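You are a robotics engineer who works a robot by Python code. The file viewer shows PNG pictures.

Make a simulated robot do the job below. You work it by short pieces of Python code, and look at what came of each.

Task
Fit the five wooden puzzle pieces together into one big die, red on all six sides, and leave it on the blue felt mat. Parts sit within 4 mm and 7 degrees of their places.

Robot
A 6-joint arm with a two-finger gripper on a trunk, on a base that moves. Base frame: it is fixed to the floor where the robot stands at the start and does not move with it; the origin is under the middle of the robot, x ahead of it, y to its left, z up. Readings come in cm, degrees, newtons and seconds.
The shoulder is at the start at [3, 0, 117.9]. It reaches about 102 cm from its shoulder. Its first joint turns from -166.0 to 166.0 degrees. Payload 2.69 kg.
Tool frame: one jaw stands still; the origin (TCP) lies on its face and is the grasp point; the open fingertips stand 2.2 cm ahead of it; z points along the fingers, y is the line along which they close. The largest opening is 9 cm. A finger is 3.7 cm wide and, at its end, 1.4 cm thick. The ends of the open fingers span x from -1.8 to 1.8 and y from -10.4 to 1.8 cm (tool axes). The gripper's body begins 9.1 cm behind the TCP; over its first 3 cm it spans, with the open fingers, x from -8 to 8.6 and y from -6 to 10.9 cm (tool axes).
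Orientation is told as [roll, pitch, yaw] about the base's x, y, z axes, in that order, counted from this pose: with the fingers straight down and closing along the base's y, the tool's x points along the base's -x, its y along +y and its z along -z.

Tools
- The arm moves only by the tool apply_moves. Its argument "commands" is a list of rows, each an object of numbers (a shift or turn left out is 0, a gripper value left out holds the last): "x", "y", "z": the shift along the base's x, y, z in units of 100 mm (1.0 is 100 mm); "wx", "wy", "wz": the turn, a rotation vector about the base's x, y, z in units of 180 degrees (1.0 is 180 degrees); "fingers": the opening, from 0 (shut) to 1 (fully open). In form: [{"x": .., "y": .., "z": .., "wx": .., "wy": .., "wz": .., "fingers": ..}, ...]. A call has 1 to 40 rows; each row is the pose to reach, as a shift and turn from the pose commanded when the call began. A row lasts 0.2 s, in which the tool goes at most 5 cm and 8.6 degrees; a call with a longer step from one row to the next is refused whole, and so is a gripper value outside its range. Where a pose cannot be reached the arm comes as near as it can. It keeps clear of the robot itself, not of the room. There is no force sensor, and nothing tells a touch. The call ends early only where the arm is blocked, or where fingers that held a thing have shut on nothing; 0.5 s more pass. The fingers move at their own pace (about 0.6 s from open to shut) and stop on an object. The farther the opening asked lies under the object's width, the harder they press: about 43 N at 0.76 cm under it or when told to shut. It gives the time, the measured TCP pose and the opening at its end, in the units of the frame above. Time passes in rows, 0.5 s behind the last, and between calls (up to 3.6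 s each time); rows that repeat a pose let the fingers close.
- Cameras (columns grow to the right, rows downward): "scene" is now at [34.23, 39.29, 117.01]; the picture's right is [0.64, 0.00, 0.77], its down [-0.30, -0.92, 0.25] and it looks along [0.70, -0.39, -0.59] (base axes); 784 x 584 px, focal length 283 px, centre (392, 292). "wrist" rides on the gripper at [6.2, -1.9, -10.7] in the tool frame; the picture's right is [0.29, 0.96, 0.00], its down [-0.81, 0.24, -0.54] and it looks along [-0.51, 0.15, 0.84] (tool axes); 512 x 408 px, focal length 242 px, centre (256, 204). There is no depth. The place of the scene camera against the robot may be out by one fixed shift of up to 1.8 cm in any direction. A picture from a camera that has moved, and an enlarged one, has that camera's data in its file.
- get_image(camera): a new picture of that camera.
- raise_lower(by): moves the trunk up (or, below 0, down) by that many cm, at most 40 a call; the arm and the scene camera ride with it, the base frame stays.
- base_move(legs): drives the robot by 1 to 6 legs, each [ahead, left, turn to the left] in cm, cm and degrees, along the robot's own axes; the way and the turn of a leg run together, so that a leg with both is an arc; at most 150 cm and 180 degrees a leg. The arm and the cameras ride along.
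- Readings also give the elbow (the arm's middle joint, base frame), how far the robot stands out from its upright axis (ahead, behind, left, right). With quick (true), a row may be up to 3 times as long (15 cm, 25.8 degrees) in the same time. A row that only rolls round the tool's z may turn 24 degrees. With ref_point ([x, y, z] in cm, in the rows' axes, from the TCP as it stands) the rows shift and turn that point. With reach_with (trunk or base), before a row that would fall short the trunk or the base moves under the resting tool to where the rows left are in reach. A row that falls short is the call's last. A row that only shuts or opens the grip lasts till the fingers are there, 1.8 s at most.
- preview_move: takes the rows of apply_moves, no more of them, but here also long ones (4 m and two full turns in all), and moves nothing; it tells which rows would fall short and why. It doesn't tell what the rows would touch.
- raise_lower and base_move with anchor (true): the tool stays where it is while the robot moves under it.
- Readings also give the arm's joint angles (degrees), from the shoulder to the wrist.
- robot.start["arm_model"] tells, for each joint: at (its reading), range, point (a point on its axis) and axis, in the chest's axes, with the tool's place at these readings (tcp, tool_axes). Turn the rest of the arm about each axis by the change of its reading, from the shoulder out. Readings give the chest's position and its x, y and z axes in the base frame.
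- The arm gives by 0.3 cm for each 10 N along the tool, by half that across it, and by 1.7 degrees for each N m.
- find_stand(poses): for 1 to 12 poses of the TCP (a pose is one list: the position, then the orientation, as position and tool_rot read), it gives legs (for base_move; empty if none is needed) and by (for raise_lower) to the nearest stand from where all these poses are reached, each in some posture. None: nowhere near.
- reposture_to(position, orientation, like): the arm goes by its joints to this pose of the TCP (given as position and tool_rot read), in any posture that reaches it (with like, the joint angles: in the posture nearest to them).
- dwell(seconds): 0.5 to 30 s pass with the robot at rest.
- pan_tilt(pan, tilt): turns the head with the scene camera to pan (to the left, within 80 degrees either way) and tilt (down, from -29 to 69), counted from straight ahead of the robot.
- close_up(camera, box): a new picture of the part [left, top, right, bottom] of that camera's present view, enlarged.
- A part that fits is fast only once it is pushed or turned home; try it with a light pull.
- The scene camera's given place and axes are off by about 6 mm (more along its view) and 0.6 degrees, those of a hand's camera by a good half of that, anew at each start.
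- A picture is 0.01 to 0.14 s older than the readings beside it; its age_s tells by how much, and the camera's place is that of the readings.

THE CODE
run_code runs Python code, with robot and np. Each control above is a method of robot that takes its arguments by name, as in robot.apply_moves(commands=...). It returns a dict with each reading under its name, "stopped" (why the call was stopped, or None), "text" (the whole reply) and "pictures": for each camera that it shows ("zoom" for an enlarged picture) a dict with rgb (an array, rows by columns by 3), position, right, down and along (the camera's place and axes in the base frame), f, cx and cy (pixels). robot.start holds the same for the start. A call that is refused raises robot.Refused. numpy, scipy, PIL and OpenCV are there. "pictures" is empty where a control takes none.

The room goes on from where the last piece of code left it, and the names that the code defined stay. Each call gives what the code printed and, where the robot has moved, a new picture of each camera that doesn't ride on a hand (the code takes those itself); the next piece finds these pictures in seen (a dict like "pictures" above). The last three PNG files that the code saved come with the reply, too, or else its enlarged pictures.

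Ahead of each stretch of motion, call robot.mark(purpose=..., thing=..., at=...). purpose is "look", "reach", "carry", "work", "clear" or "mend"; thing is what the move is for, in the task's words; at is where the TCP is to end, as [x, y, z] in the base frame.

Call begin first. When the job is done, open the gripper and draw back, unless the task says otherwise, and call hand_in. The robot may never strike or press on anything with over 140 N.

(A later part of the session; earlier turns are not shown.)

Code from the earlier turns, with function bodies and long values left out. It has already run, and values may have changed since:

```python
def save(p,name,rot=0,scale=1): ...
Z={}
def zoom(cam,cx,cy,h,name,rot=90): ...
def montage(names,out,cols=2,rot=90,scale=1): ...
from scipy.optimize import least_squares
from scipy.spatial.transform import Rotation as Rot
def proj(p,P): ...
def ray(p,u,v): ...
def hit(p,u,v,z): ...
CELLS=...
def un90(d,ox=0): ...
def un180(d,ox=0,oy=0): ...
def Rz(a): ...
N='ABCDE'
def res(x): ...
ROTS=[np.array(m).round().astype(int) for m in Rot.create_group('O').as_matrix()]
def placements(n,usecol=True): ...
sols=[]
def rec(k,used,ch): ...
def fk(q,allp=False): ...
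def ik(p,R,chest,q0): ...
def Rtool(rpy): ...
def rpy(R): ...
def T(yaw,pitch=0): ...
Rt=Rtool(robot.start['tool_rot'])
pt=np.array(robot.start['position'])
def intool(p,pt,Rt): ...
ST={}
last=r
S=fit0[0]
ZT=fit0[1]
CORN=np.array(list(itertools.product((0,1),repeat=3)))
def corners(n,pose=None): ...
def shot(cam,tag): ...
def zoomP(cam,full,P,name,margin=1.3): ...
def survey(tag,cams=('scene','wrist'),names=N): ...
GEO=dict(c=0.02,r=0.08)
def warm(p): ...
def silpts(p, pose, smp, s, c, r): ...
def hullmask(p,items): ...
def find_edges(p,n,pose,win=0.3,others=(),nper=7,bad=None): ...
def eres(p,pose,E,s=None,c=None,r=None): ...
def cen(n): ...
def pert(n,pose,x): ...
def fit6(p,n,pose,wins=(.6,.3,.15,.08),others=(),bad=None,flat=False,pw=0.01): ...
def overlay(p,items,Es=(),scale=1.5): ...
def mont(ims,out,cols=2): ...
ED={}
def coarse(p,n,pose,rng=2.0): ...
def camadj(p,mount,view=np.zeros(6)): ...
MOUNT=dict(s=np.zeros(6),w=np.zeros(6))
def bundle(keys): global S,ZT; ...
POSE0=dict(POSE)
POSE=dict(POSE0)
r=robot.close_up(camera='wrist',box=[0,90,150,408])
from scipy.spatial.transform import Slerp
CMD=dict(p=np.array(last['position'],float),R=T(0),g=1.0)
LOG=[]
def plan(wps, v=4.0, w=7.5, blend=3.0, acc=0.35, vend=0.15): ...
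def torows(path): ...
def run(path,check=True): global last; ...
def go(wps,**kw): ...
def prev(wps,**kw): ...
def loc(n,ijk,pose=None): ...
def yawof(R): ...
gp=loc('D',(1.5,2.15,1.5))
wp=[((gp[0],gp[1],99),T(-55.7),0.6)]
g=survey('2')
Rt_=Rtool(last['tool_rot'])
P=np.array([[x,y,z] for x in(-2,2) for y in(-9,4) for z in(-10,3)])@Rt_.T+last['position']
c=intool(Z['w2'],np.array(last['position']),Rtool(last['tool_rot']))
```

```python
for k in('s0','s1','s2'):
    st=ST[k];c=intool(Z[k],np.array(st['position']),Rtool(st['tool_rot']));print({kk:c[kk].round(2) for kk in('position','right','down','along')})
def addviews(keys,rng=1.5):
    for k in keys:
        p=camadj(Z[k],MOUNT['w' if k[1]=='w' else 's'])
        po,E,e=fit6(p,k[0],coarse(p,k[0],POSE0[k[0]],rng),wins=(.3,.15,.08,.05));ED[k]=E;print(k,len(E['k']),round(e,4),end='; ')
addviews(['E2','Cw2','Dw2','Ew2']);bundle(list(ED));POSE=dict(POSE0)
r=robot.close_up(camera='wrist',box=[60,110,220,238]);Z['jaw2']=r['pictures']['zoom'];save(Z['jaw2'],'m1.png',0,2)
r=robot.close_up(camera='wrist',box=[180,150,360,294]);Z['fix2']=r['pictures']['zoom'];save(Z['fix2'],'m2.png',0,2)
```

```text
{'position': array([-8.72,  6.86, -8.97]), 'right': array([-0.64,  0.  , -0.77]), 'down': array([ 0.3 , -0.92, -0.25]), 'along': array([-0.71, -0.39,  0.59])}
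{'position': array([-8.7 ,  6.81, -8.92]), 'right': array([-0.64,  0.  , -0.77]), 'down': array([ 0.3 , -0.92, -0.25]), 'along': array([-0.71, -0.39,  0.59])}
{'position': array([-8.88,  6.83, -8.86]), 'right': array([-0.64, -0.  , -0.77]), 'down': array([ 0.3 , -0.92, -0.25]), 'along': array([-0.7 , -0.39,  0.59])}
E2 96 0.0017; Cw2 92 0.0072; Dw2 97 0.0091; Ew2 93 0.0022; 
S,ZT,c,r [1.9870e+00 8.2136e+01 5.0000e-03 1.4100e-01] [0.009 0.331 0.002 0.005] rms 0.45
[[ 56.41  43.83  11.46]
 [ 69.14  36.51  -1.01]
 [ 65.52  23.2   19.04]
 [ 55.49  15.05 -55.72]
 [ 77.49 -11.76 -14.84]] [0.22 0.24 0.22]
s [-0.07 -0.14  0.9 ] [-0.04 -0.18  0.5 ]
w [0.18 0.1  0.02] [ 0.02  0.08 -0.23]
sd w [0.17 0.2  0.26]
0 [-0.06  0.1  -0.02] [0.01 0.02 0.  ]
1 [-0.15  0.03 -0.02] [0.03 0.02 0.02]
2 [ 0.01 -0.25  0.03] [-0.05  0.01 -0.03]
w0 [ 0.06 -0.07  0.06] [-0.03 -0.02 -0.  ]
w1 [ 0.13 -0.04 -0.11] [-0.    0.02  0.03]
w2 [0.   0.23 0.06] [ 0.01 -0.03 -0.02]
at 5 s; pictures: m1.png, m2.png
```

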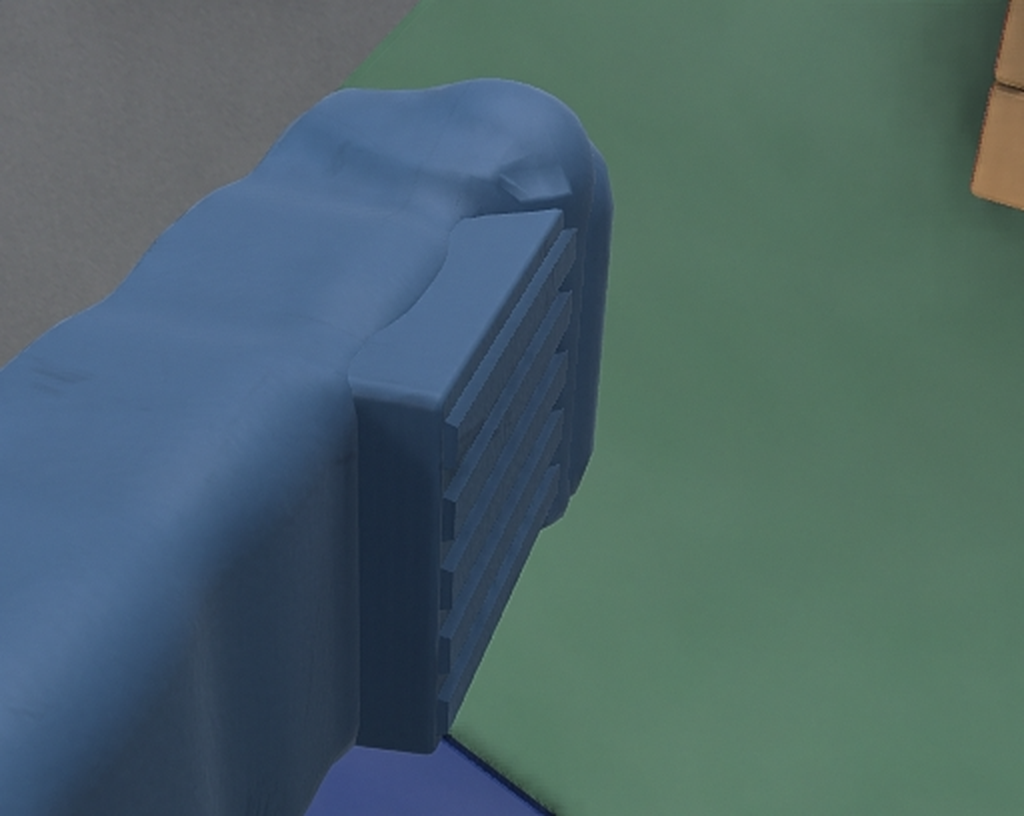

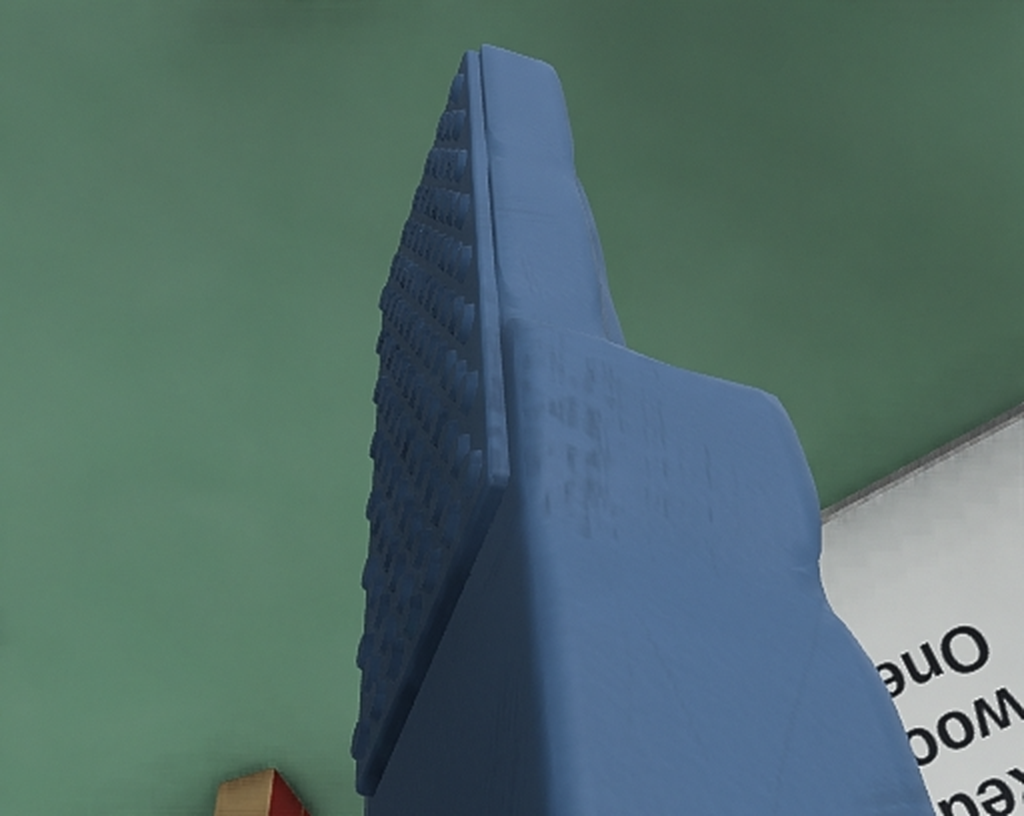

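```python
WC=dict(position=np.array([6.17,-1.86,-10.66]),right=np.array([.2884,.9575,0]),down=np.array([-.8085,.2436,-.5357]),along=np.array([-.513,.1544,.8444]))
def toolcam(p):
    q=dict(p);q.update(WC);return camadj(q,MOUNT['w'])
def sym(c,a,b):
    r=least_squares(lambda x:(proj(c,np.array([[x[0],x[1],x[2]],[-x[0],x[1],x[2]]]))-np.array([a,b])).ravel(),[1.5,-5,-2]);return r.x,r.fun.round(1)
def atx(c,uv,x):
    d=ray(c,*uv);return c['position']+d*(x-c['position'][0])/d[0]
c=toolcam(Z['jaw2']);print(c['position'])
b2,e=sym(c,(220,201),(217.5,376));f2=atx(c,(281,105),b2[0]);print(b2,e,f2,np.degrees(np.arctan2(-(f2-b2)[1],(f2-b2)[2])))
print('tip',sym(c,(560/2,100/2),(590/2,470/2)),sym(c,(600/2,155/2),(592/2,455/2)))
c=toolcam(Z['f2'])
b1,e=sym(c,(190/1.6,200/1.6),(220/1.6,415/1.6));f1=atx(c,(197/1.6,65/1.6),b1[0]);print(b1,e,f1,np.degrees(np.arctan2(-(f1-b1)[1],(f1-b1)[2])))
c=toolcam(Z['fix2'])
b,e=sym(c,(492/2,482/2),(362/2,792/2));print('fixed',b,e,atx(c,(468/2,52/2),b[0]),sym(c,(468/2,52/2),(385/2,290/2)))
print(atx(c,(485/2,44/2),1.8),atx(c,(555/2,66/2),1.8),atx(c,(775/2,395/2),1.85),atx(c,(625/2,345/2),1.85))
```

```text
[  6.13354271  -1.65931158 -10.70046276]
[ 1.29173996 -4.91849292 -2.84786057] [ 1.   0.  -1.1 -0. ] [ 1.29173996 -5.35338638  0.09693262] 8.400842375012926
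tip (array([ 1.65404594, -5.65708592,  1.35513865]), array([ 13.2,   1. , -15.1,  -1.1])) (array([ 1.34865838, -5.41337575,  1.18257045]), array([ 3.9,  0.3, -4.3, -0.4]))
[ 1.24309321 -7.03430685 -3.48071173] [-1.1  0.2  1.3 -0.2] [ 1.24309321 -8.67930171 -0.84032419] 31.923428670240487
fixed [ 1.41278455  0.13549977 -4.63260127] [ 0.3  0.1 -0.4 -0.2] [1.41278455 0.12888851 1.85403069] (array([1.42290577, 0.11412992, 1.82845436]), array([-0.5, -0.2,  0.6,  0.2]))
[1.8        0.15215249 1.1411802 ] [1.8        0.82741733 1.10147674] [ 1.85        1.92045758 -3.64358681] [ 1.85        0.91556879 -3.51144711]
at 5 s; pictures: none, as the robot has not moved
```

```python
def camB(p):
    B=np.stack([p['right'],p['down'],p['along']],1);U,_,Vt=np.linalg.svd(B);return U@Vt
def tagof(k): return k[2:] if k[1]=='w' else k[1:]
def nominal(tags):
    out={}
    for c in 'sw':
        ps=[];Rs=[]
        for t in tags:
            st=ST[c+t];R=Rtool(st['tool_rot']);ps.append(R.T@(Z[c+t]['position']-st['position']));Rs.append(R.T@camB(Z[c+t]))
        out[c]=(Rot.from_matrix(Rs).mean().as_matrix(),np.mean(ps,0))
    return out
NOM=nominal('012')
def tcp_est(t):
    st=ST['w'+t];Rs=[Rtool(st['tool_rot'])]+[camB(Z[c+t])@NOM[c][0].T for c in 'sw']
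    R=Rot.from_matrix(Rs).mean().as_matrix()
    return R,np.mean([np.array(st['position'])]+[Z[c+t]['position']-R@NOM[c][1] for c in 'sw'],0)
MT=dict(s=np.zeros(6),w=np.zeros(6),b=np.zeros(3));NOM0=dict(NOM);VIEW={};TP={}
def camat(p,c,tp,mt=None,v=np.zeros(6)):
    mt=mt or MT;R=Rot.from_rotvec(v[3:]).as_matrix()@tp[0];t=tp[1]+v[:3]
    B=R@Rot.from_rotvec(mt[c][3:]).as_matrix()@NOM0[c][0]
    warm(p);q=dict(p);q.update(position=t+R@(NOM0[c][1]+mt[c][:3])+(mt['b'] if c=='s' else 0),right=B[:,0],down=B[:,1],along=B[:,2]);return q
def cof(k): return 'w' if 'w' in k[:2] else 's'
def cam(k):
    t=tagof(k)
    if t not in TP: TP[t]=tcp_est(t)
    return camat(Z[k],cof(k),TP[t],None,VIEW.get(t,np.zeros(6)))
INST={k:k[0] for k in ED}   # which resting place of the piece a picture shows
IP={n:POSE0[n] for n in N};ONMAT={};MATH=0.3
def bundle(keys=None,verbose=True):
    global S,ZT,MATH,NOM
    keys=keys or list(ED)
    views=sorted({tagof(k) for k in keys});NOM=nominal(views)
    for t in views: TP[t]=tcp_est(t)
    ins=sorted({INST[k] for k in keys});o=20+3*len(ins)
    x0=np.r_[S,ZT,GEO['c'],GEO['r'],MATH,MT['s'],MT['w'],MT['b'],np.zeros(3*len(ins)),np.concatenate([VIEW.get(v,np.zeros(6)) for v in views])]
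    base={}
    for i in ins:
        R,t=IP[i];low=(np.concatenate([(np.array(c)+CORN) for c in CELLS[i[0]]])@R.T)[:,2].min();base[i]=(R,t,low)
    def ipose(i,x):
        R,t,low=base[i];j=20+3*ins.index(i)
        z=x[1]-low*x[0]+((x[4]+ONMAT[i]*x[0]) if i in ONMAT else 0)
        return Rz(x[j+2])@R,np.array([t[0]+x[j],t[1]+x[j+1],z])
    d=np.radians(1)
    sig=np.array([np.r_[[.3,.3,.04] if v=='0' else [.04]*3,[.06*d]*3] for v in views])
    def fk_(k,x):
        vi=views.index(tagof(k))
        p=camat(Z[k],cof(k),TP[tagof(k)],dict(s=x[5:11],w=x[11:17],b=x[17:20]),x[o+6*vi:o+6*vi+6])
        e=eres(p,ipose(INST[k],x),ED[k],x[0],x[2],x[3])/0.01
        return np.sign(e)*np.sqrt(2*(np.sqrt(1+e*e)-1))*0.6
    def pri(x): return np.concatenate([[(x[4]-.3)/.1],x[5:8]/1.,x[8:11]/(.6*d),x[11:14]/.3,x[14:17]/(.35*d),x[17:20]/1.,(x[o:].reshape(-1,6)/sig).ravel()])
    def f(x): return np.concatenate([fk_(k,x) for k in keys]+[pri(x)])
    def jac(x):
        Js=[]
        for k in keys+[None]:
            fn=(lambda x:fk_(k,x)) if k else pri
            if k:
                j=20+3*ins.index(INST[k]);vi=o+6*views.index(tagof(k))
                cols=[0,1,2,3,4]+(list(range(11,17)) if cof(k)=='w' else list(range(5,11))+[17,18,19])+[j,j+1,j+2]+list(range(vi,vi+6))
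            else: cols=range(len(x))
            f0=fn(x);J=np.zeros((len(f0),len(x)))
            for c in cols:
                y=x.copy();y[c]+=1e-6;J[:,c]=(fn(y)-f0)/1e-6
            Js.append(J)
        return np.concatenate(Js)
    r=least_squares(f,x0,jac,x_scale='jac',max_nfev=40);x=r.x
    sd=np.sqrt(np.diag(np.linalg.inv(r.jac.T@r.jac)))
    for i in ins: IP[i]=ipose(i,x)
    S,ZT,GEO['c'],GEO['r'],MATH=x[:5];MT.update(s=x[5:11],w=x[11:17],b=x[17:20])
    for i,v in enumerate(views): VIEW[v]=x[o+6*i:o+6*i+6]
    print('\nS,ZT,c,r,mat',x[:5].round(3),sd[:5].round(3),'rms',np.sqrt(np.mean(r.fun**2)).round(2))
    print('wcam',(NOM0['w'][1]+MT['w'][:3]).round(2),sd[11:14].round(2),np.degrees(MT['w'][3:]).round(2),'s',MT['s'][:3].round(2),'b',MT['b'].round(2))
    if verbose:
        for i in ins: print(i,IP[i][1].round(2),round(yawof(IP[i][0]),2))
        for v in views[-6:]: print(v,VIEW[v][:3].round(2),np.degrees(VIEW[v][3:]).round(2))
np.set_printoptions(suppress=True,linewidth=160)
bundle();POSE={n:IP[n] for n in N}
r=robot.close_up(camera='scene',box=[236,250,367,348]);Z['M2']=r['pictures']['zoom'];save(Z['M2'],'m1.png',0,2)
print([hit(cam('s2'),u,v,ZT+.3).round(1) for u,v in[(302,290),(410,329),(373,423),(237,444)]])
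```

```text
S,ZT,c,r,mat [ 1.994 82.003  0.006  0.141  0.3  ] [0.01  0.334 0.002 0.005 0.1  ] rms 0.44
wcam [  6.19  -1.81 -10.66] [0.14 0.16 0.29] [0.06 0.03 0.06] s [-1.16  0.1   0.42] b [-0.77 -0.43 -0.23]
A [56.33 43.64 82.  ] 11.18
B [69.06 36.23 82.  ] -1.3
C [65.36 22.9  82.  ] 18.74
D [55.25 14.78 82.  ] -56.02
E [ 77.19 -12.23  82.  ] -15.12
0 [-0.04  0.11  0.03] [-0.01 -0.01  0.01]
1 [ 0.   -0.   -0.04] [0.02 0.01 0.04]
2 [-0. -0.  0.] [-0.   -0.01 -0.04]
[array([69.7, -8.8, 82.3]), array([ 69.3, -32.6,  82.3]), array([ 52.5, -32.1,  82.3]), array([53. , -8.5, 82.3])]
at 5 s; pictures: m1.png
```

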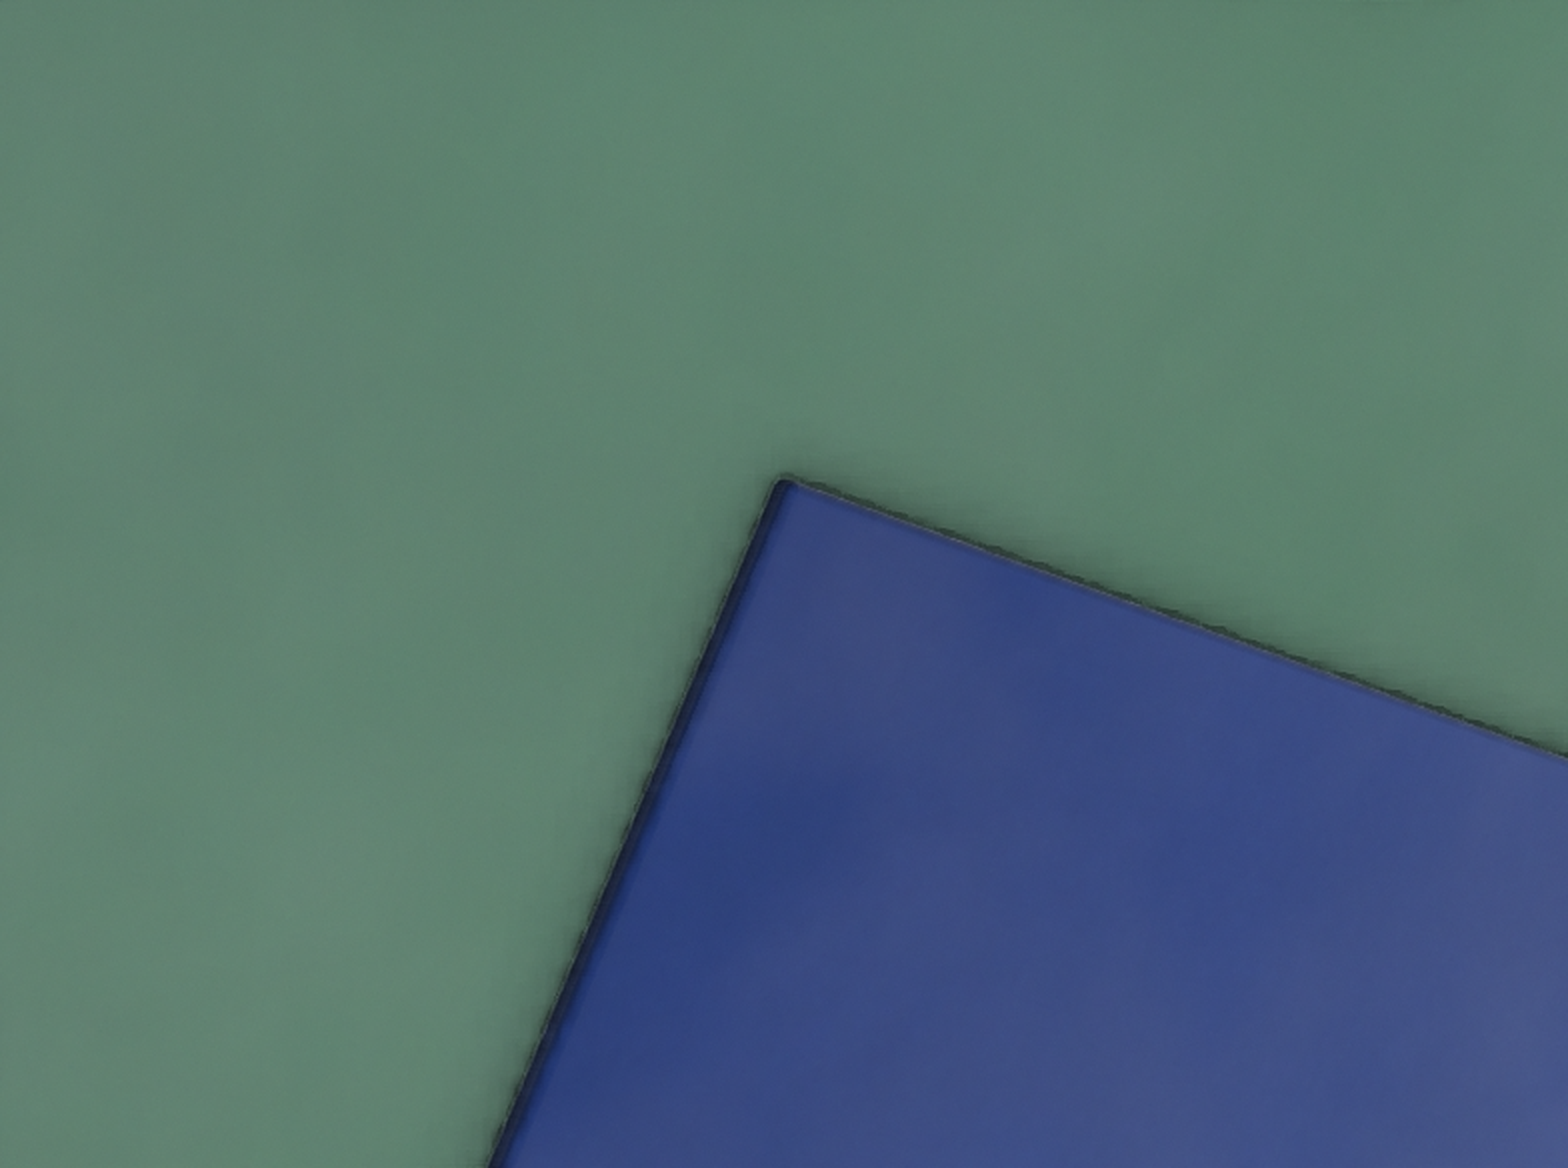

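```python
OFF=dict(p=np.zeros(3),R=np.eye(3))
def tcp(t):
    if t not in TP: TP[t]=tcp_est(t)
    v=VIEW.get(t,np.zeros(6));return Rot.from_rotvec(v[3:]).as_matrix()@TP[t][0],TP[t][1]+v[:3]
def setoff(t):
    R,p=tcp(t);OFF['p']=p-CMD['p'];OFF['R']=R@CMD['R'].T;print('off',OFF['p'].round(2),np.degrees(Rot.from_matrix(OFF['R']).as_rotvec()).round(2))
def act(wps): return [(np.array(p,float)-OFF['p'],None if R is None else OFF['R'].T@R,g) for p,R,g in wps]
def goa(wps,**kw): return go(act(wps),**kw)
def mark(purpose,thing,at): robot.mark(purpose=purpose,thing=thing,at=[round(float(x),1) for x in at])
def mul(a,b): return a[0]@b[0],a[0]@b[1]+a[1]
def inv(a): return a[0].T,-a[0].T@a[1]
def rv(R): return np.degrees(Rot.from_matrix(R).as_rotvec())
UP=np.array([0,0,1.])
setoff('2')
gp=loc('D',(1.5,2.2,1.4));RD=T(yawof(POSE['D'][0]))
mark('reach','T-shaped wooden puzzle piece',gp)
goa([((gp[0],gp[1],89.3),RD,0.62)])
g=survey('3');print(g)
ims=[overlay(cam(k),[(k[0],POSE[k[0]])],scale=1) for k in g]
mont(ims+[Z['w3']['rgb']],'m1.png',2)
```

```text
off [-0.22 -0.13  0.22] [-0.06  0.34 -0.01]
t 6.5 rows 5 cmd [60.78 14.88 89.08] read-cmd [-0.36 -0.33  0.16] [ 0.21  0.28 -0.29] gap 5.4 q [-9.0, 37.2, 0.0, 125.3, 0.7, 17.4, 64.4] chest [15.26, 7.85, 117.83]
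['E3', 'Cw3', 'Dw3', 'Ew3']
at 7 s; pictures: scene, m1.png
```

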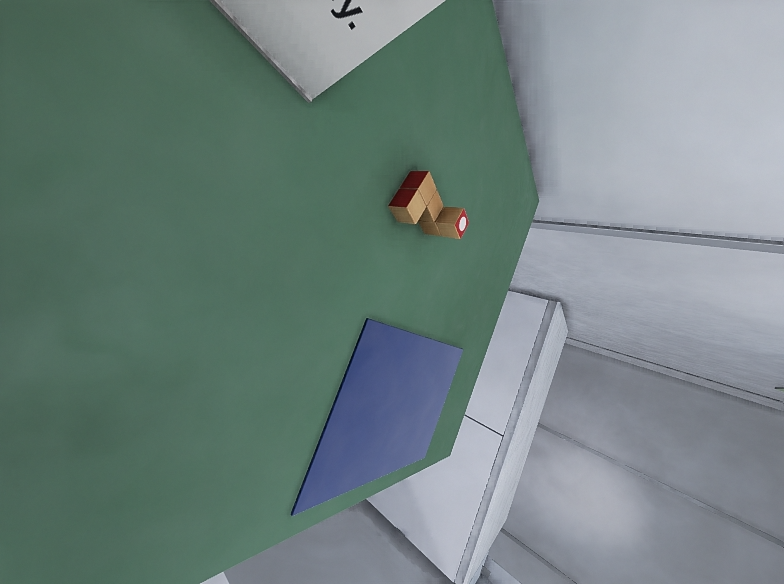

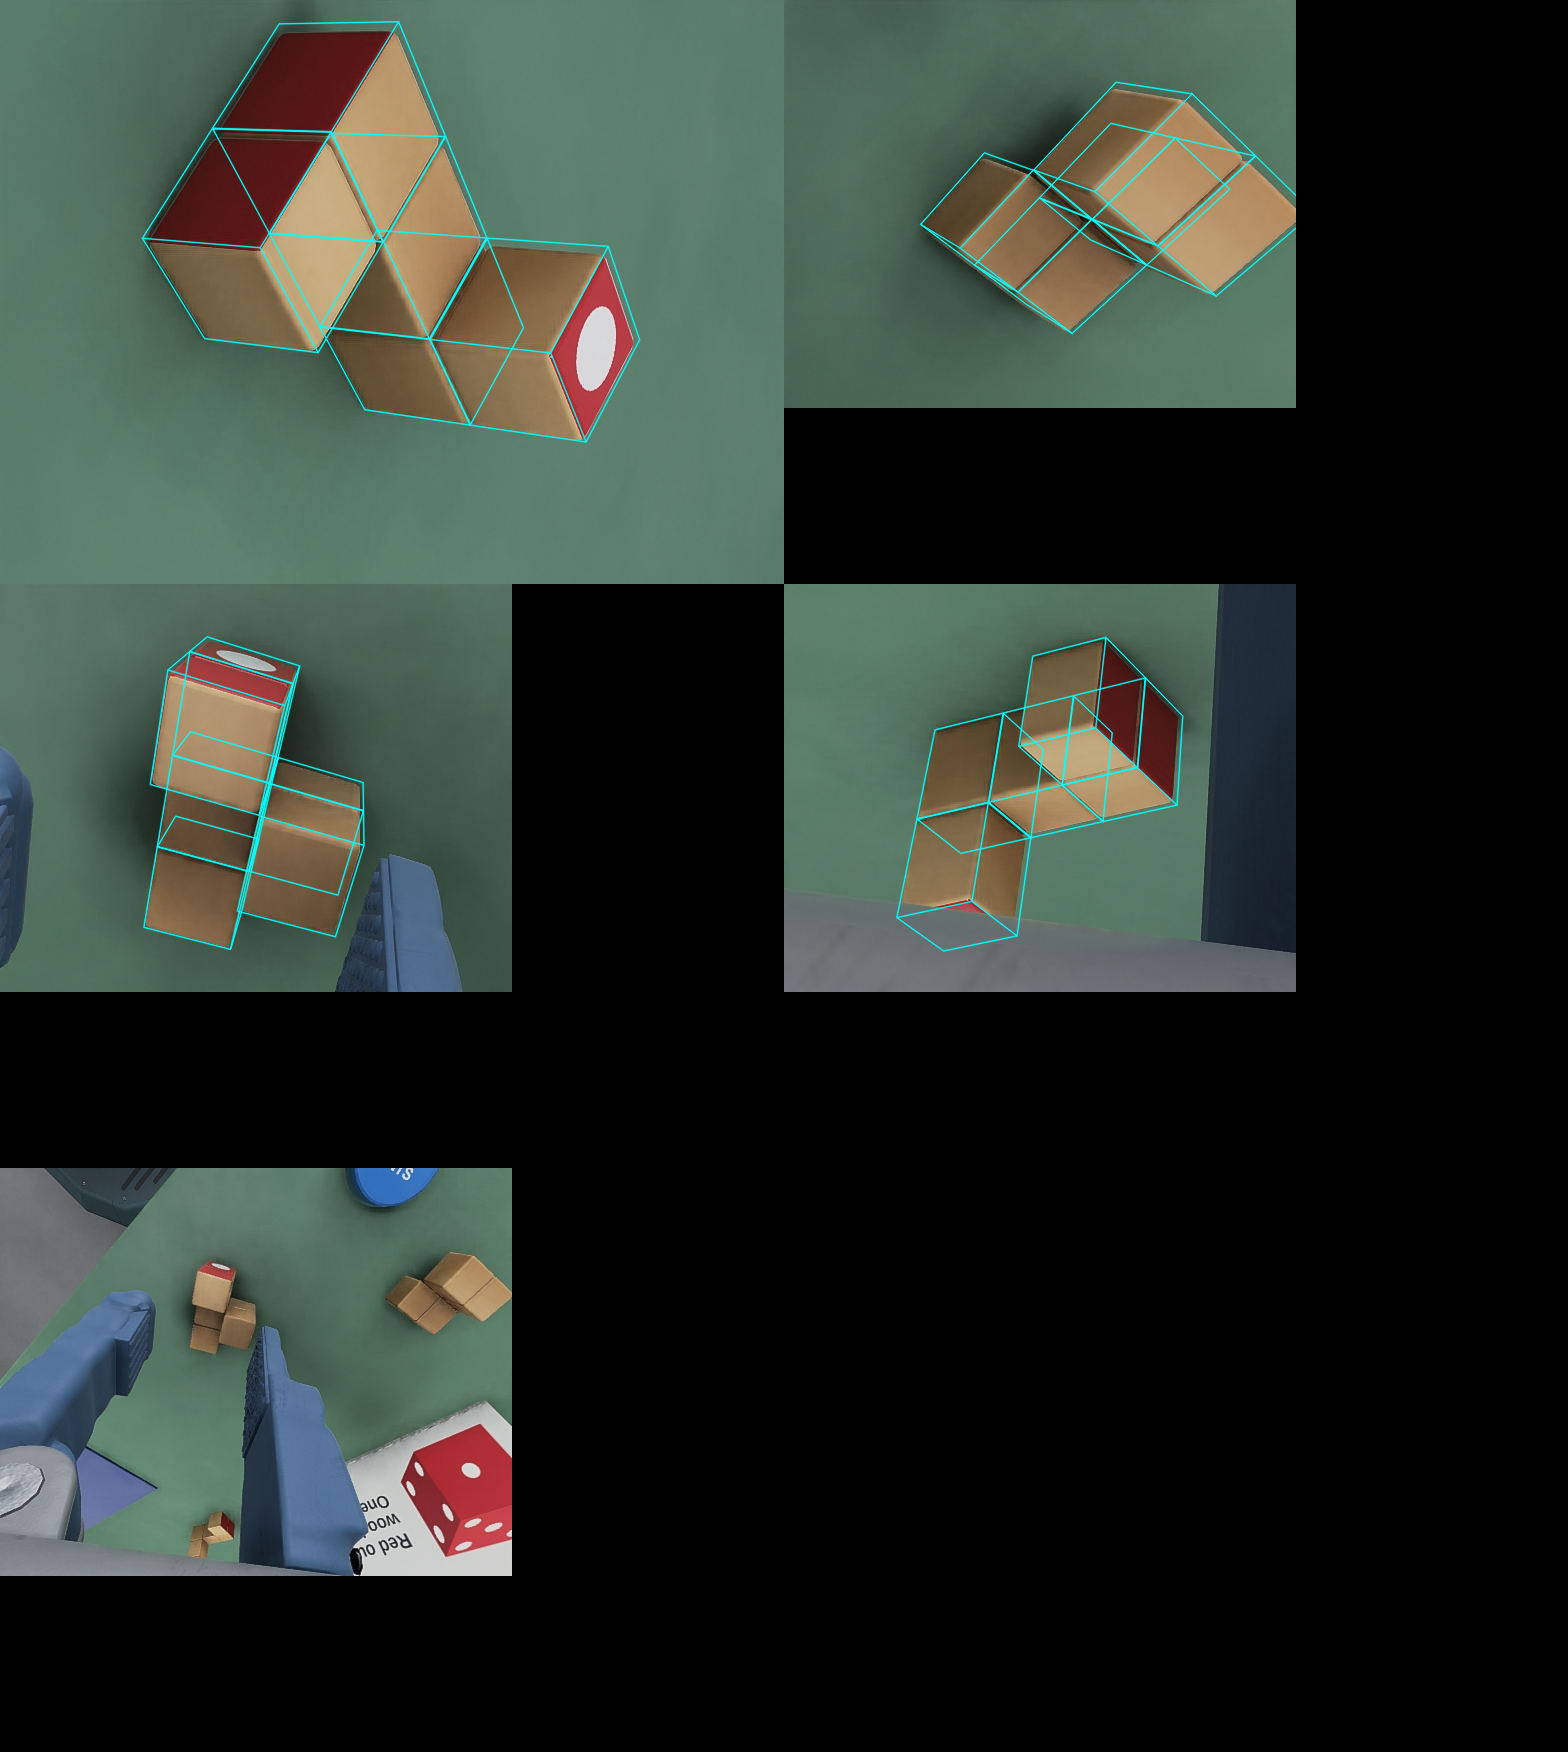

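```python
CUR={n:n for n in N}
def addviews(keys,rng=0.6,others=None,bad=None):
    for k in keys:
        p=cam(k);n=k[0];ot=[(m,POSE[m]) for m in (others or '') if m!=n]
        po,E,e=fit6(p,n,coarse(p,n,POSE[n],rng) if rng else POSE[n],wins=(.3,.15,.08,.05),others=ot,flat=True,pw=.05,bad=bad(k) if bad else None);ED[k]=E;INST[k]=CUR[n];print(k,len(E['k']),round(e,4),end='; ')
def upd(t,verbose=False):
    bundle(verbose=verbose)
    for n in N:
        if CUR[n] in IP: POSE[n]=IP[CUR[n]]
    print('view',VIEW[t][:3].round(2),np.degrees(VIEW[t][3:]).round(2));setoff(t)
def extent(n,t):
    P=corners(n,mul(inv(tcp(t)),POSE[n]));print(n,'in tool',P.min(0).round(2),P.max(0).round(2))
addviews(['E3','Cw3','Dw3']);upd('3',True);extent('D','3')
c=cam('w3');print(intool(c,tcp('3')[1],tcp('3')[0])['position'])
```

```text
E3 90 0.0022; Cw3 83 0.0092; Dw3 91 0.008; 
S,ZT,c,r,mat [ 1.998 81.9    0.006  0.139  0.3  ] [0.005 0.302 0.001 0.005 0.1  ] rms 0.43
wcam [  6.18  -1.76 -10.66] [0.14 0.1  0.29] [0.08 0.03 0.07] s [-1.2   0.17  0.45] b [-0.77 -0.43 -0.22]
A [56.38 43.68 81.9 ] 11.14
B [69.14 36.25 81.9 ] -1.34
C [65.42 22.89 81.9 ] 18.73
D [55.29 14.76 81.9 ] -56.06
E [ 77.26 -12.32  81.9 ] -15.16
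0 [-0.08  0.1   0.04] [-0.01 -0.01 -0.01]
1 [ 0.    0.   -0.04] [0.02 0.01 0.03]
2 [ 0.   -0.03 -0.01] [-0.01 -0.01 -0.05]
3 [-0.    0.03  0.01] [0.01 0.   0.04]
view [-0.    0.03  0.01] [0.01 0.   0.04]
off [-0.33 -0.29  0.23] [ 0.18  0.34 -0.21]
D in tool [-3.02 -4.22  3.41] [ 3.   -0.2   7.42]
[  6.17688445  -1.75803052 -10.65888091]
at 7 s; pictures: none, as the robot has not moved
```

```python
def grip_rows(path,g,n=1):
    p,R,_=path[-1];return path+[(p,R,g)]*n
gp=loc('D',(1.5,2.08,1.4));RD=T(yawof(POSE['D'][0]))
mark('reach','T-shaped wooden puzzle piece',gp)
run(grip_rows(plan(act([(gp,RD,0.56)]),v=2.0),0.38))
g=survey('4');print(g);extent('D','4')
mont([overlay(cam('Dw4'),[('D',POSE['D'])],scale=1.5),overlay(cam('w4') if 0 else Z['w4'],[],scale=1.5)],'m1.png',2)
```

```text
t 8.6 rows 6 cmd [60.74 14.88 84.46] read-cmd [-0.24 -0.08  0.18] [-0.09  0.4  -0.25] gap 3.86 q [-9.4, 43.9, 0.0, 123.9, -1.3, 12.0, 66.8] chest [15.38, 7.99, 117.92]
['E4', 'Dw4']
D in tool [-3.08 -4.27 -1.29] [ 2.93 -0.26  2.74]
at 9 s; pictures: scene, m1.png
```

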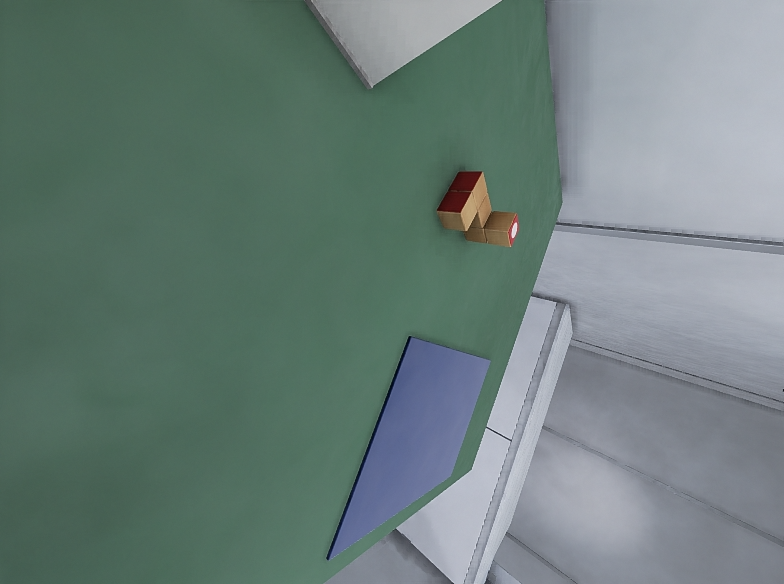

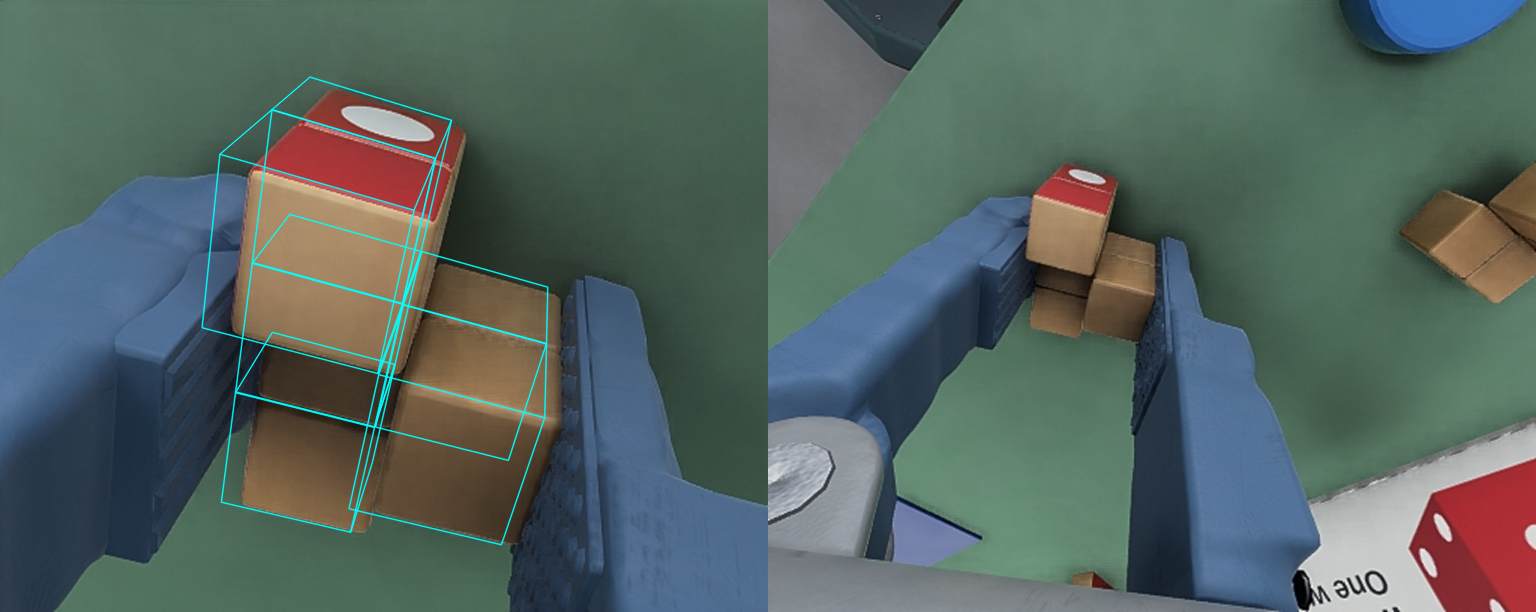

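```python
HELD={}
def inhand(n,t,init=None,others='',show=True,bad=None,wins=(.4,.2,.1,.05),k=None):
    k=k or n+'w'+t;p=cam(k);ot=[(m,POSE[m]) for m in others]
    po,E,e=fit6(p,n,init or POSE[n],wins=wins,others=ot,bad=bad)
    HELD[n]=mul(inv(tcp(t)),po);POSE[n]=po
    Rn=min(ROTS,key=lambda R:np.abs(R-HELD[n][0]).sum())
    Rw=po[0];up=Rw[:,np.abs(Rw[2]).argmax()];up=up*np.sign(up[2])
    print(n,'n',len(E['k']),'rms',round(e,4),'rot in tool',rv(HELD[n][0]@Rn.T).round(2),'world tilt',np.degrees(up[:2]).round(2),'lowest',corners(n)[:,2].min().round(2));extent(n,t)
    return overlay(p,[(n,po)]+ot,[E],2)
im=inhand('D','4');mont([im],'m1.png',1)
addviews(['E4']);upd('4');POSE['D']=mul(tcp('4'),HELD['D'])
```

```text
D n 83 rms 0.0134 rot in tool [-0.09  0.16  0.  ] world tilt [0.01 0.08] lowest 81.87
D in tool [-3.12 -4.01 -1.26] [ 2.88 -0.01  2.75]
E4 81 0.0023; 
S,ZT,c,r,mat [ 1.999 81.89   0.006  0.139  0.3  ] [0.004 0.298 0.001 0.005 0.1  ] rms 0.42
wcam [  6.17  -1.76 -10.66] [0.14 0.09 0.29] [0.07 0.02 0.07] s [-1.22  0.17  0.43] b [-0.77 -0.43 -0.22]
view [-0.01  0.01  0.01] [ 0.01 -0.02 -0.03]
off [-0.28 -0.14  0.16] [-0.07  0.33 -0.31]
at 9 s; pictures: m1.png
```

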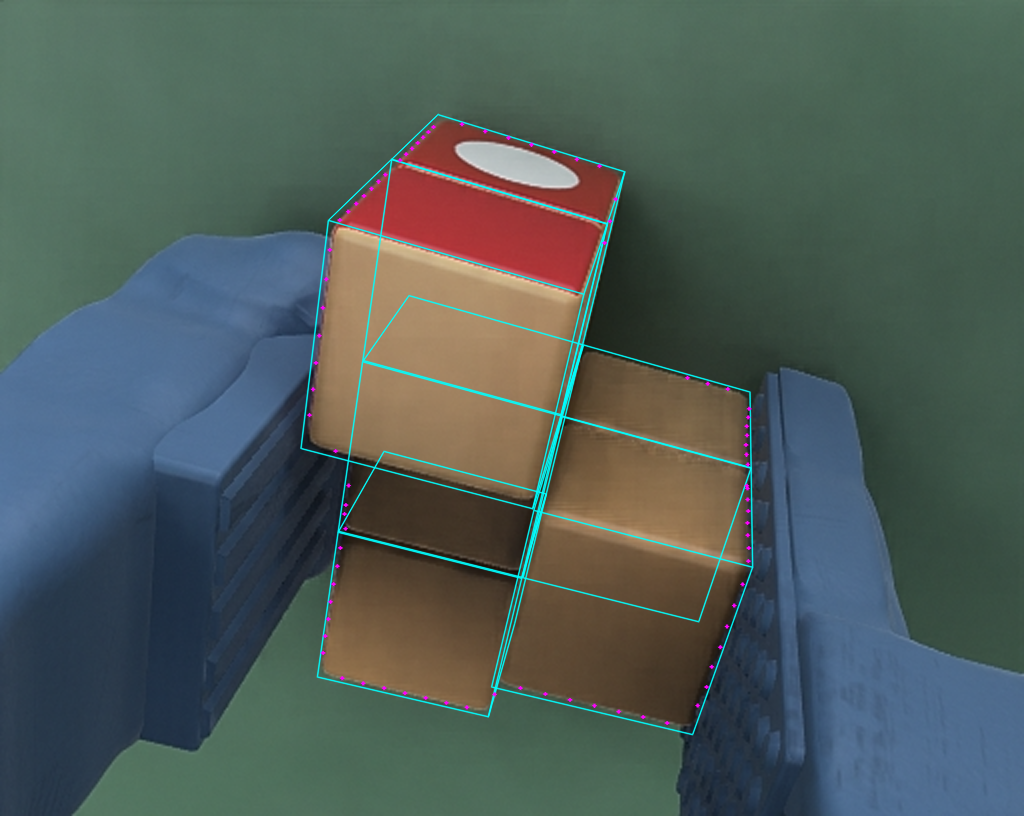

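```python
SOL={n:(ROTS[pl[0]].astype(float),np.array(pl[1],float)) for n,pl in zip(N,sols[0])}
def indie(n):
    R,t=SOL[n];return R,(t-R@np.full(3,.5))*S
DIE=(Rz(90),np.array([61.3,-20,ZT+0.3+1.5*S]))
def goal(n,d=(0,0,0)):
    R,t=indie(n);return mul(DIE,(R,t+np.array(d,float)))
def toolfor(n,pose): return mul(pose,inv(HELD[n]))
Rg,pg=toolfor('D',goal('D'));print(pg,rpy(Rg))
p0=tcp('4')[1];R0_=tcp('4')[0]
wp=[(p0+UP*4,R0_,None),(pg+UP*4,Rg,None),(pg,Rg,None)]
mark('carry','T-shaped puzzle piece to the blue felt mat',pg)
goa(wp,blend=3)
POSE['D']=goal('D')
g=survey('5');print(g);POSE['D']=mul(tcp('5'),HELD['D'])
im=inhand('D','5');mont([im,Z['w5']['rgb']],'m1.png',2);setoff('5')
```

```text
[ 61.16887606 -18.98731047  84.92927558] [-0.08970609 -0.16243618  0.00379841]
t 12.3 rows 13 cmd [ 61.45 -18.85  84.77] read-cmd [-0.12 -0.09  0.19] [-0.18  0.09  0.09] gap 3.86 q [31.7, 47.9, 0.0, 110.0, 0.1, 21.4, -32.2] chest [15.29, 7.75, 117.96]
['E5', 'Dw5', 'Ew5']
D n 93 rms 0.0131 rot in tool [-0.21  0.22  0.12] world tilt [-0.18 -0.07] lowest 82.21
D in tool [-3.14 -4.01 -1.27] [2.87 0.   2.76]
off [-0.13 -0.12  0.19] [-0.12  0.1  -0.01]
at 12 s; pictures: scene
```

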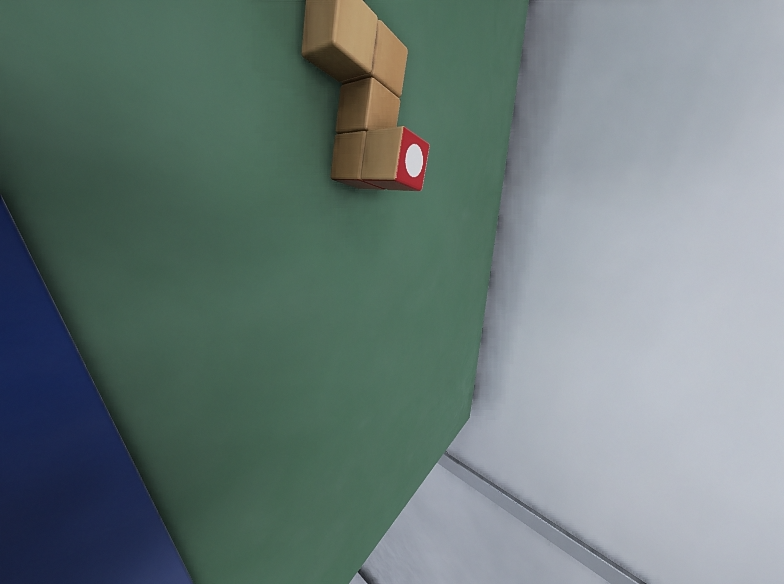

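```python
def release(g,back,t,side=0.2,then=None,nopen=1):
    R,p=tcp(t)
    path=[(CMD['p'],CMD['R'],g)]*nopen;g0=CMD['g'];CMD['g']=g
    wps=[(CMD['p']+R[:,1]*side+back*0.04,None,None),(CMD['p']+R[:,1]*side*2+back,None,None)]+(then or [])
    path+=plan(wps,v=3,blend=1)
    CMD['g']=g0
    # first a short sideways step off the face
    path.insert(nopen,(CMD['p']+R[:,1]*side,CMD['R'],g))
    return run(path)
mark('clear','T-shaped puzzle piece',tcp('5')[1]+UP*6)
release(0.58,UP*6,'5')
g=survey('6');print(g)
po,E,e=fit6(cam('Dw6'),'D',POSE['D'],wins=(.4,.2,.1,.05));print(po[1],rv(po[0]),e,POSE['D'][1])
NI=[0]
def show(ims,cols=2):
    NI[0]+=1;mont(ims,'v%03d.png'%NI[0],cols)
show([overlay(cam('Dw6'),[('D',po)],[E],1.5),overlay(Z['w6'],[],[],1.5)])
```

```text
t 14.2 rows 7 cmd [ 61.45 -18.45  90.77] read-cmd [-0.33 -0.17  0.2 ] [-0.08  0.09  0.09] gap 5.17 q [31.5, 40.4, 0.0, 112.0, 0.2, 27.1, -32.0] chest [15.27, 7.77, 117.96]
['E6', 'Dw6', 'Ew6']
[ 58.47263503 -23.0219751   82.26560567] [ 0.05358383 -0.01797143  0.1381917 ] 0.00793419348511231 [ 58.49651409 -22.98803583  82.21125831]
at 14 s; pictures: scene, v001.png
```

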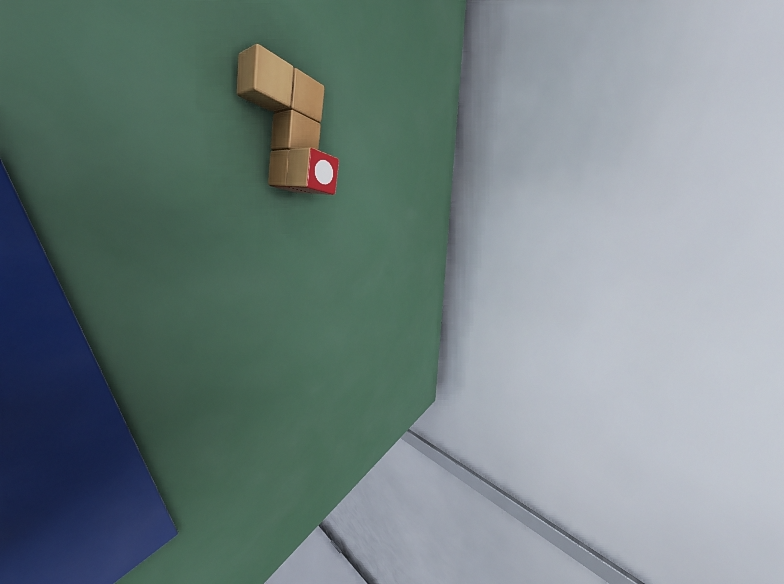

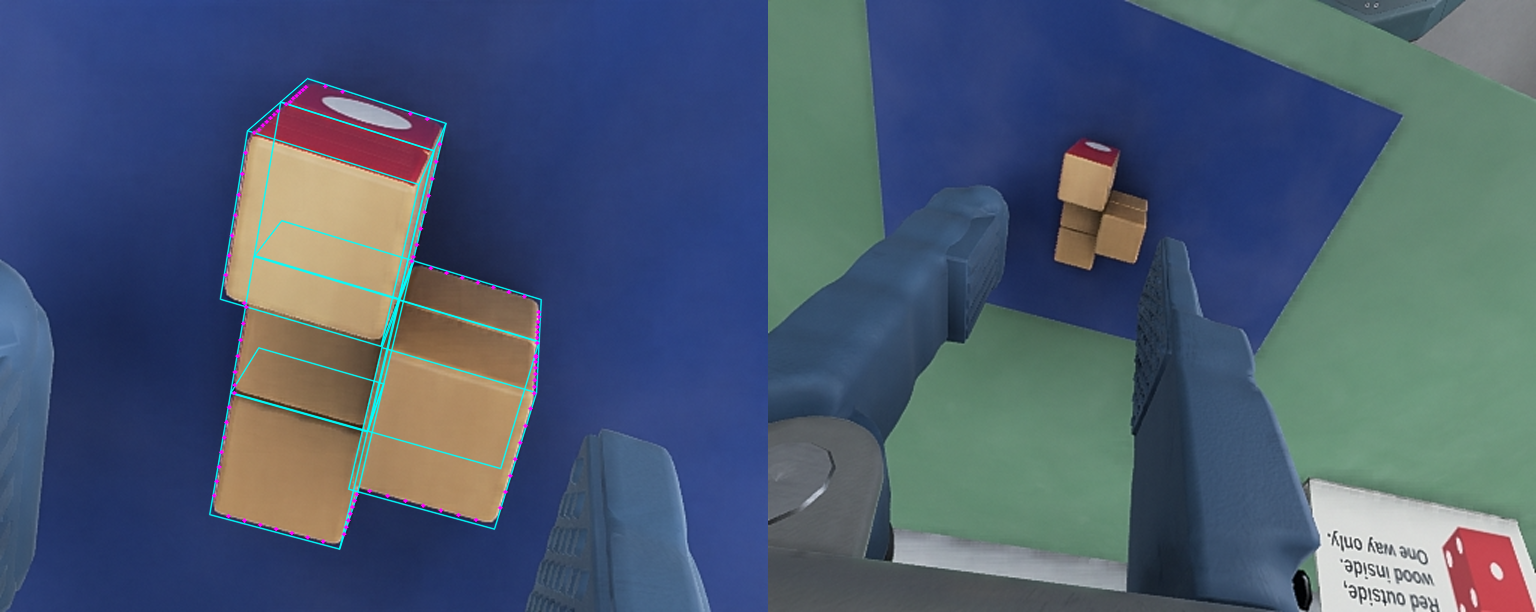

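```python
def flatten(pose,n):
    R,t=pose;c=R@cen(n)+t;k=np.abs(R[2]).argmax();u=R[:,k]*np.sign(R[2,k])
    ax=np.cross(u,UP);R2=Rot.from_rotvec(ax).as_matrix()@R
    return R2,c-R2@cen(n)
def newinst(n,name,pose,layer=None):
    CUR[n]=name;IP[name]=flatten(pose,n);POSE[n]=IP[name]
    if layer is not None: ONMAT[name]=layer
newinst('D','Dm',po,0);addviews(['Dw6','E6','E5']);upd('6',True)
gp=loc('A',(2.02,3.2,1.275));RA=T(yawof(POSE['A'][0]));print(gp)
p0=tcp('6')[1];pre=np.array([gp[0],gp[1],89.3])
wp=[(p0*0.75+pre*.25+UP*2.5,T(3),0.7),(p0*0.15+pre*.85+UP*3,RA,0.88),(pre,RA,0.88)]
prev(act(wp),v=4.6,blend=8)
mark('reach','U-shaped puzzle piece with raised cube',gp)
goa(wp,v=4.6,blend=8)
g=survey('7');print(g)
show([overlay(cam(k),[(k[0],POSE[k[0]])],scale=1) for k in g]+[Z['w7']['rgb']],3)
```

```text
Dw6 99 0.0079; E6 96 0.0088; E5 86 0.0059; 
S,ZT,c,r,mat [ 1.997 81.931  0.006  0.141  0.333] [0.002 0.293 0.001 0.004 0.028] rms 0.41
wcam [  6.32  -1.76 -10.66] [0.04 0.04 0.29] [ 0.08  0.03 -0.18] s [-1.    0.23  0.44] b [-0.77 -0.43 -0.22]
A [56.18 43.8  81.93] 11.44
B [68.96 36.44 81.93] -1.05
C [65.32 23.08 81.93] 19.02
D [55.23 14.9  81.93] -55.77
Dm [ 58.32 -22.99  82.26] 0.41
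E [ 77.33 -12.05  81.93] -14.84
1 [ 0.    0.   -0.04] [0.03 0.01 0.04]
2 [ 0.01 -0.03 -0.01] [-0.01 -0.02 -0.04]
3 [0.   0.03 0.02] [ 0.   -0.01  0.06]
4 [-0.01  0.    0.03] [-0.   -0.03 -0.03]
5 [-0.01 -0.02 -0.01] [-0.04  0.02 -0.01]
6 [ 0.01  0.02 -0.03] [-0.02  0.03  0.  ]
view [ 0.01  0.02 -0.03] [-0.02  0.03  0.  ]
off [-0.27 -0.15  0.19] [-0.1   0.11  0.03]
[58.86611906 50.86690327 84.47689051]
every row is in reach
t 18.9 rows 18 cmd [59.14 51.02 89.11] read-cmd [-0.31 -0.28  0.25] [-0.2   0.09 -0.4 ] gap 7.89 q [-46.4, 49.6, 0.0, 94.0, -0.1, 36.2, 35.4] chest [15.25, 8.19, 117.9]
['B7', 'Aw7', 'Bw7']
at 19 s; pictures: scene
```

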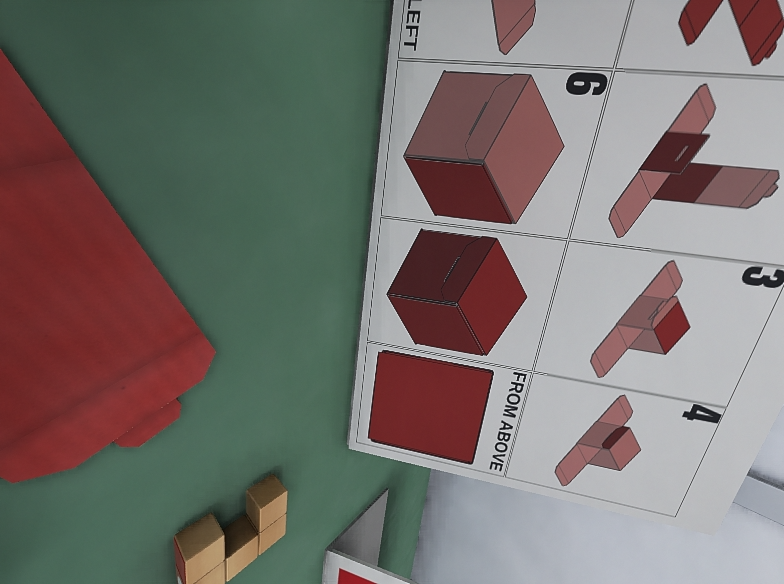

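```python
addviews(['Aw7','Bw7','B7']);upd('7',True);extent('A','7')
show([overlay(cam(k),[(k[0],POSE[k[0]])],[ED[k]],scale=1.5) for k in ['Aw7','Bw7']]+[overlay(Z['w7'],[],[],1.5)],2)
import os;print(sorted(os.listdir('.'))[-12:])
```

```text
Aw7 105 0.0063; Bw7 30 0.0021; B7 70 0.0034; 
S,ZT,c,r,mat [ 1.998 81.927  0.006  0.143  0.333] [0.001 0.293 0.001 0.004 0.027] rms 0.4
wcam [  6.33  -1.77 -10.66] [0.03 0.03 0.29] [ 0.07  0.04 -0.19] s [-1.    0.22  0.44] b [-0.77 -0.43 -0.23]
A [56.17 43.82 81.93] 11.43
B [68.96 36.46 81.93] -1.05
C [65.31 23.08 81.93] 19.02
D [55.22 14.91 81.93] -55.77
Dm [ 58.31 -23.    82.26] 0.42
E [ 77.32 -12.05  81.93] -14.85
2 [ 0.01 -0.03 -0.01] [-0.01 -0.02 -0.04]
3 [0.   0.03 0.02] [-0.   -0.    0.05]
4 [-0.01  0.    0.02] [-0.   -0.03 -0.04]
5 [-0.01 -0.02 -0.01] [-0.04  0.02 -0.01]
6 [ 0.01  0.02 -0.03] [-0.02  0.03 -0.  ]
7 [-0.   -0.01  0.  ] [0.   0.01 0.02]
view [-0.   -0.01  0.  ] [0.   0.01 0.02]
off [-0.29 -0.33  0.22] [-0.19  0.15 -0.36]
A in tool [-0.05 -6.23  3.42] [ 3.98 -0.2   7.42]
['m1.png', 'm2.png', 'm3.png', 'now.json', 'pics', 'printed.txt', 's0.png', 'sign0.png', 'v001.png', 'v002.png', 'v003.png', 'w0.png']
at 19 s; pictures: v003.png
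```

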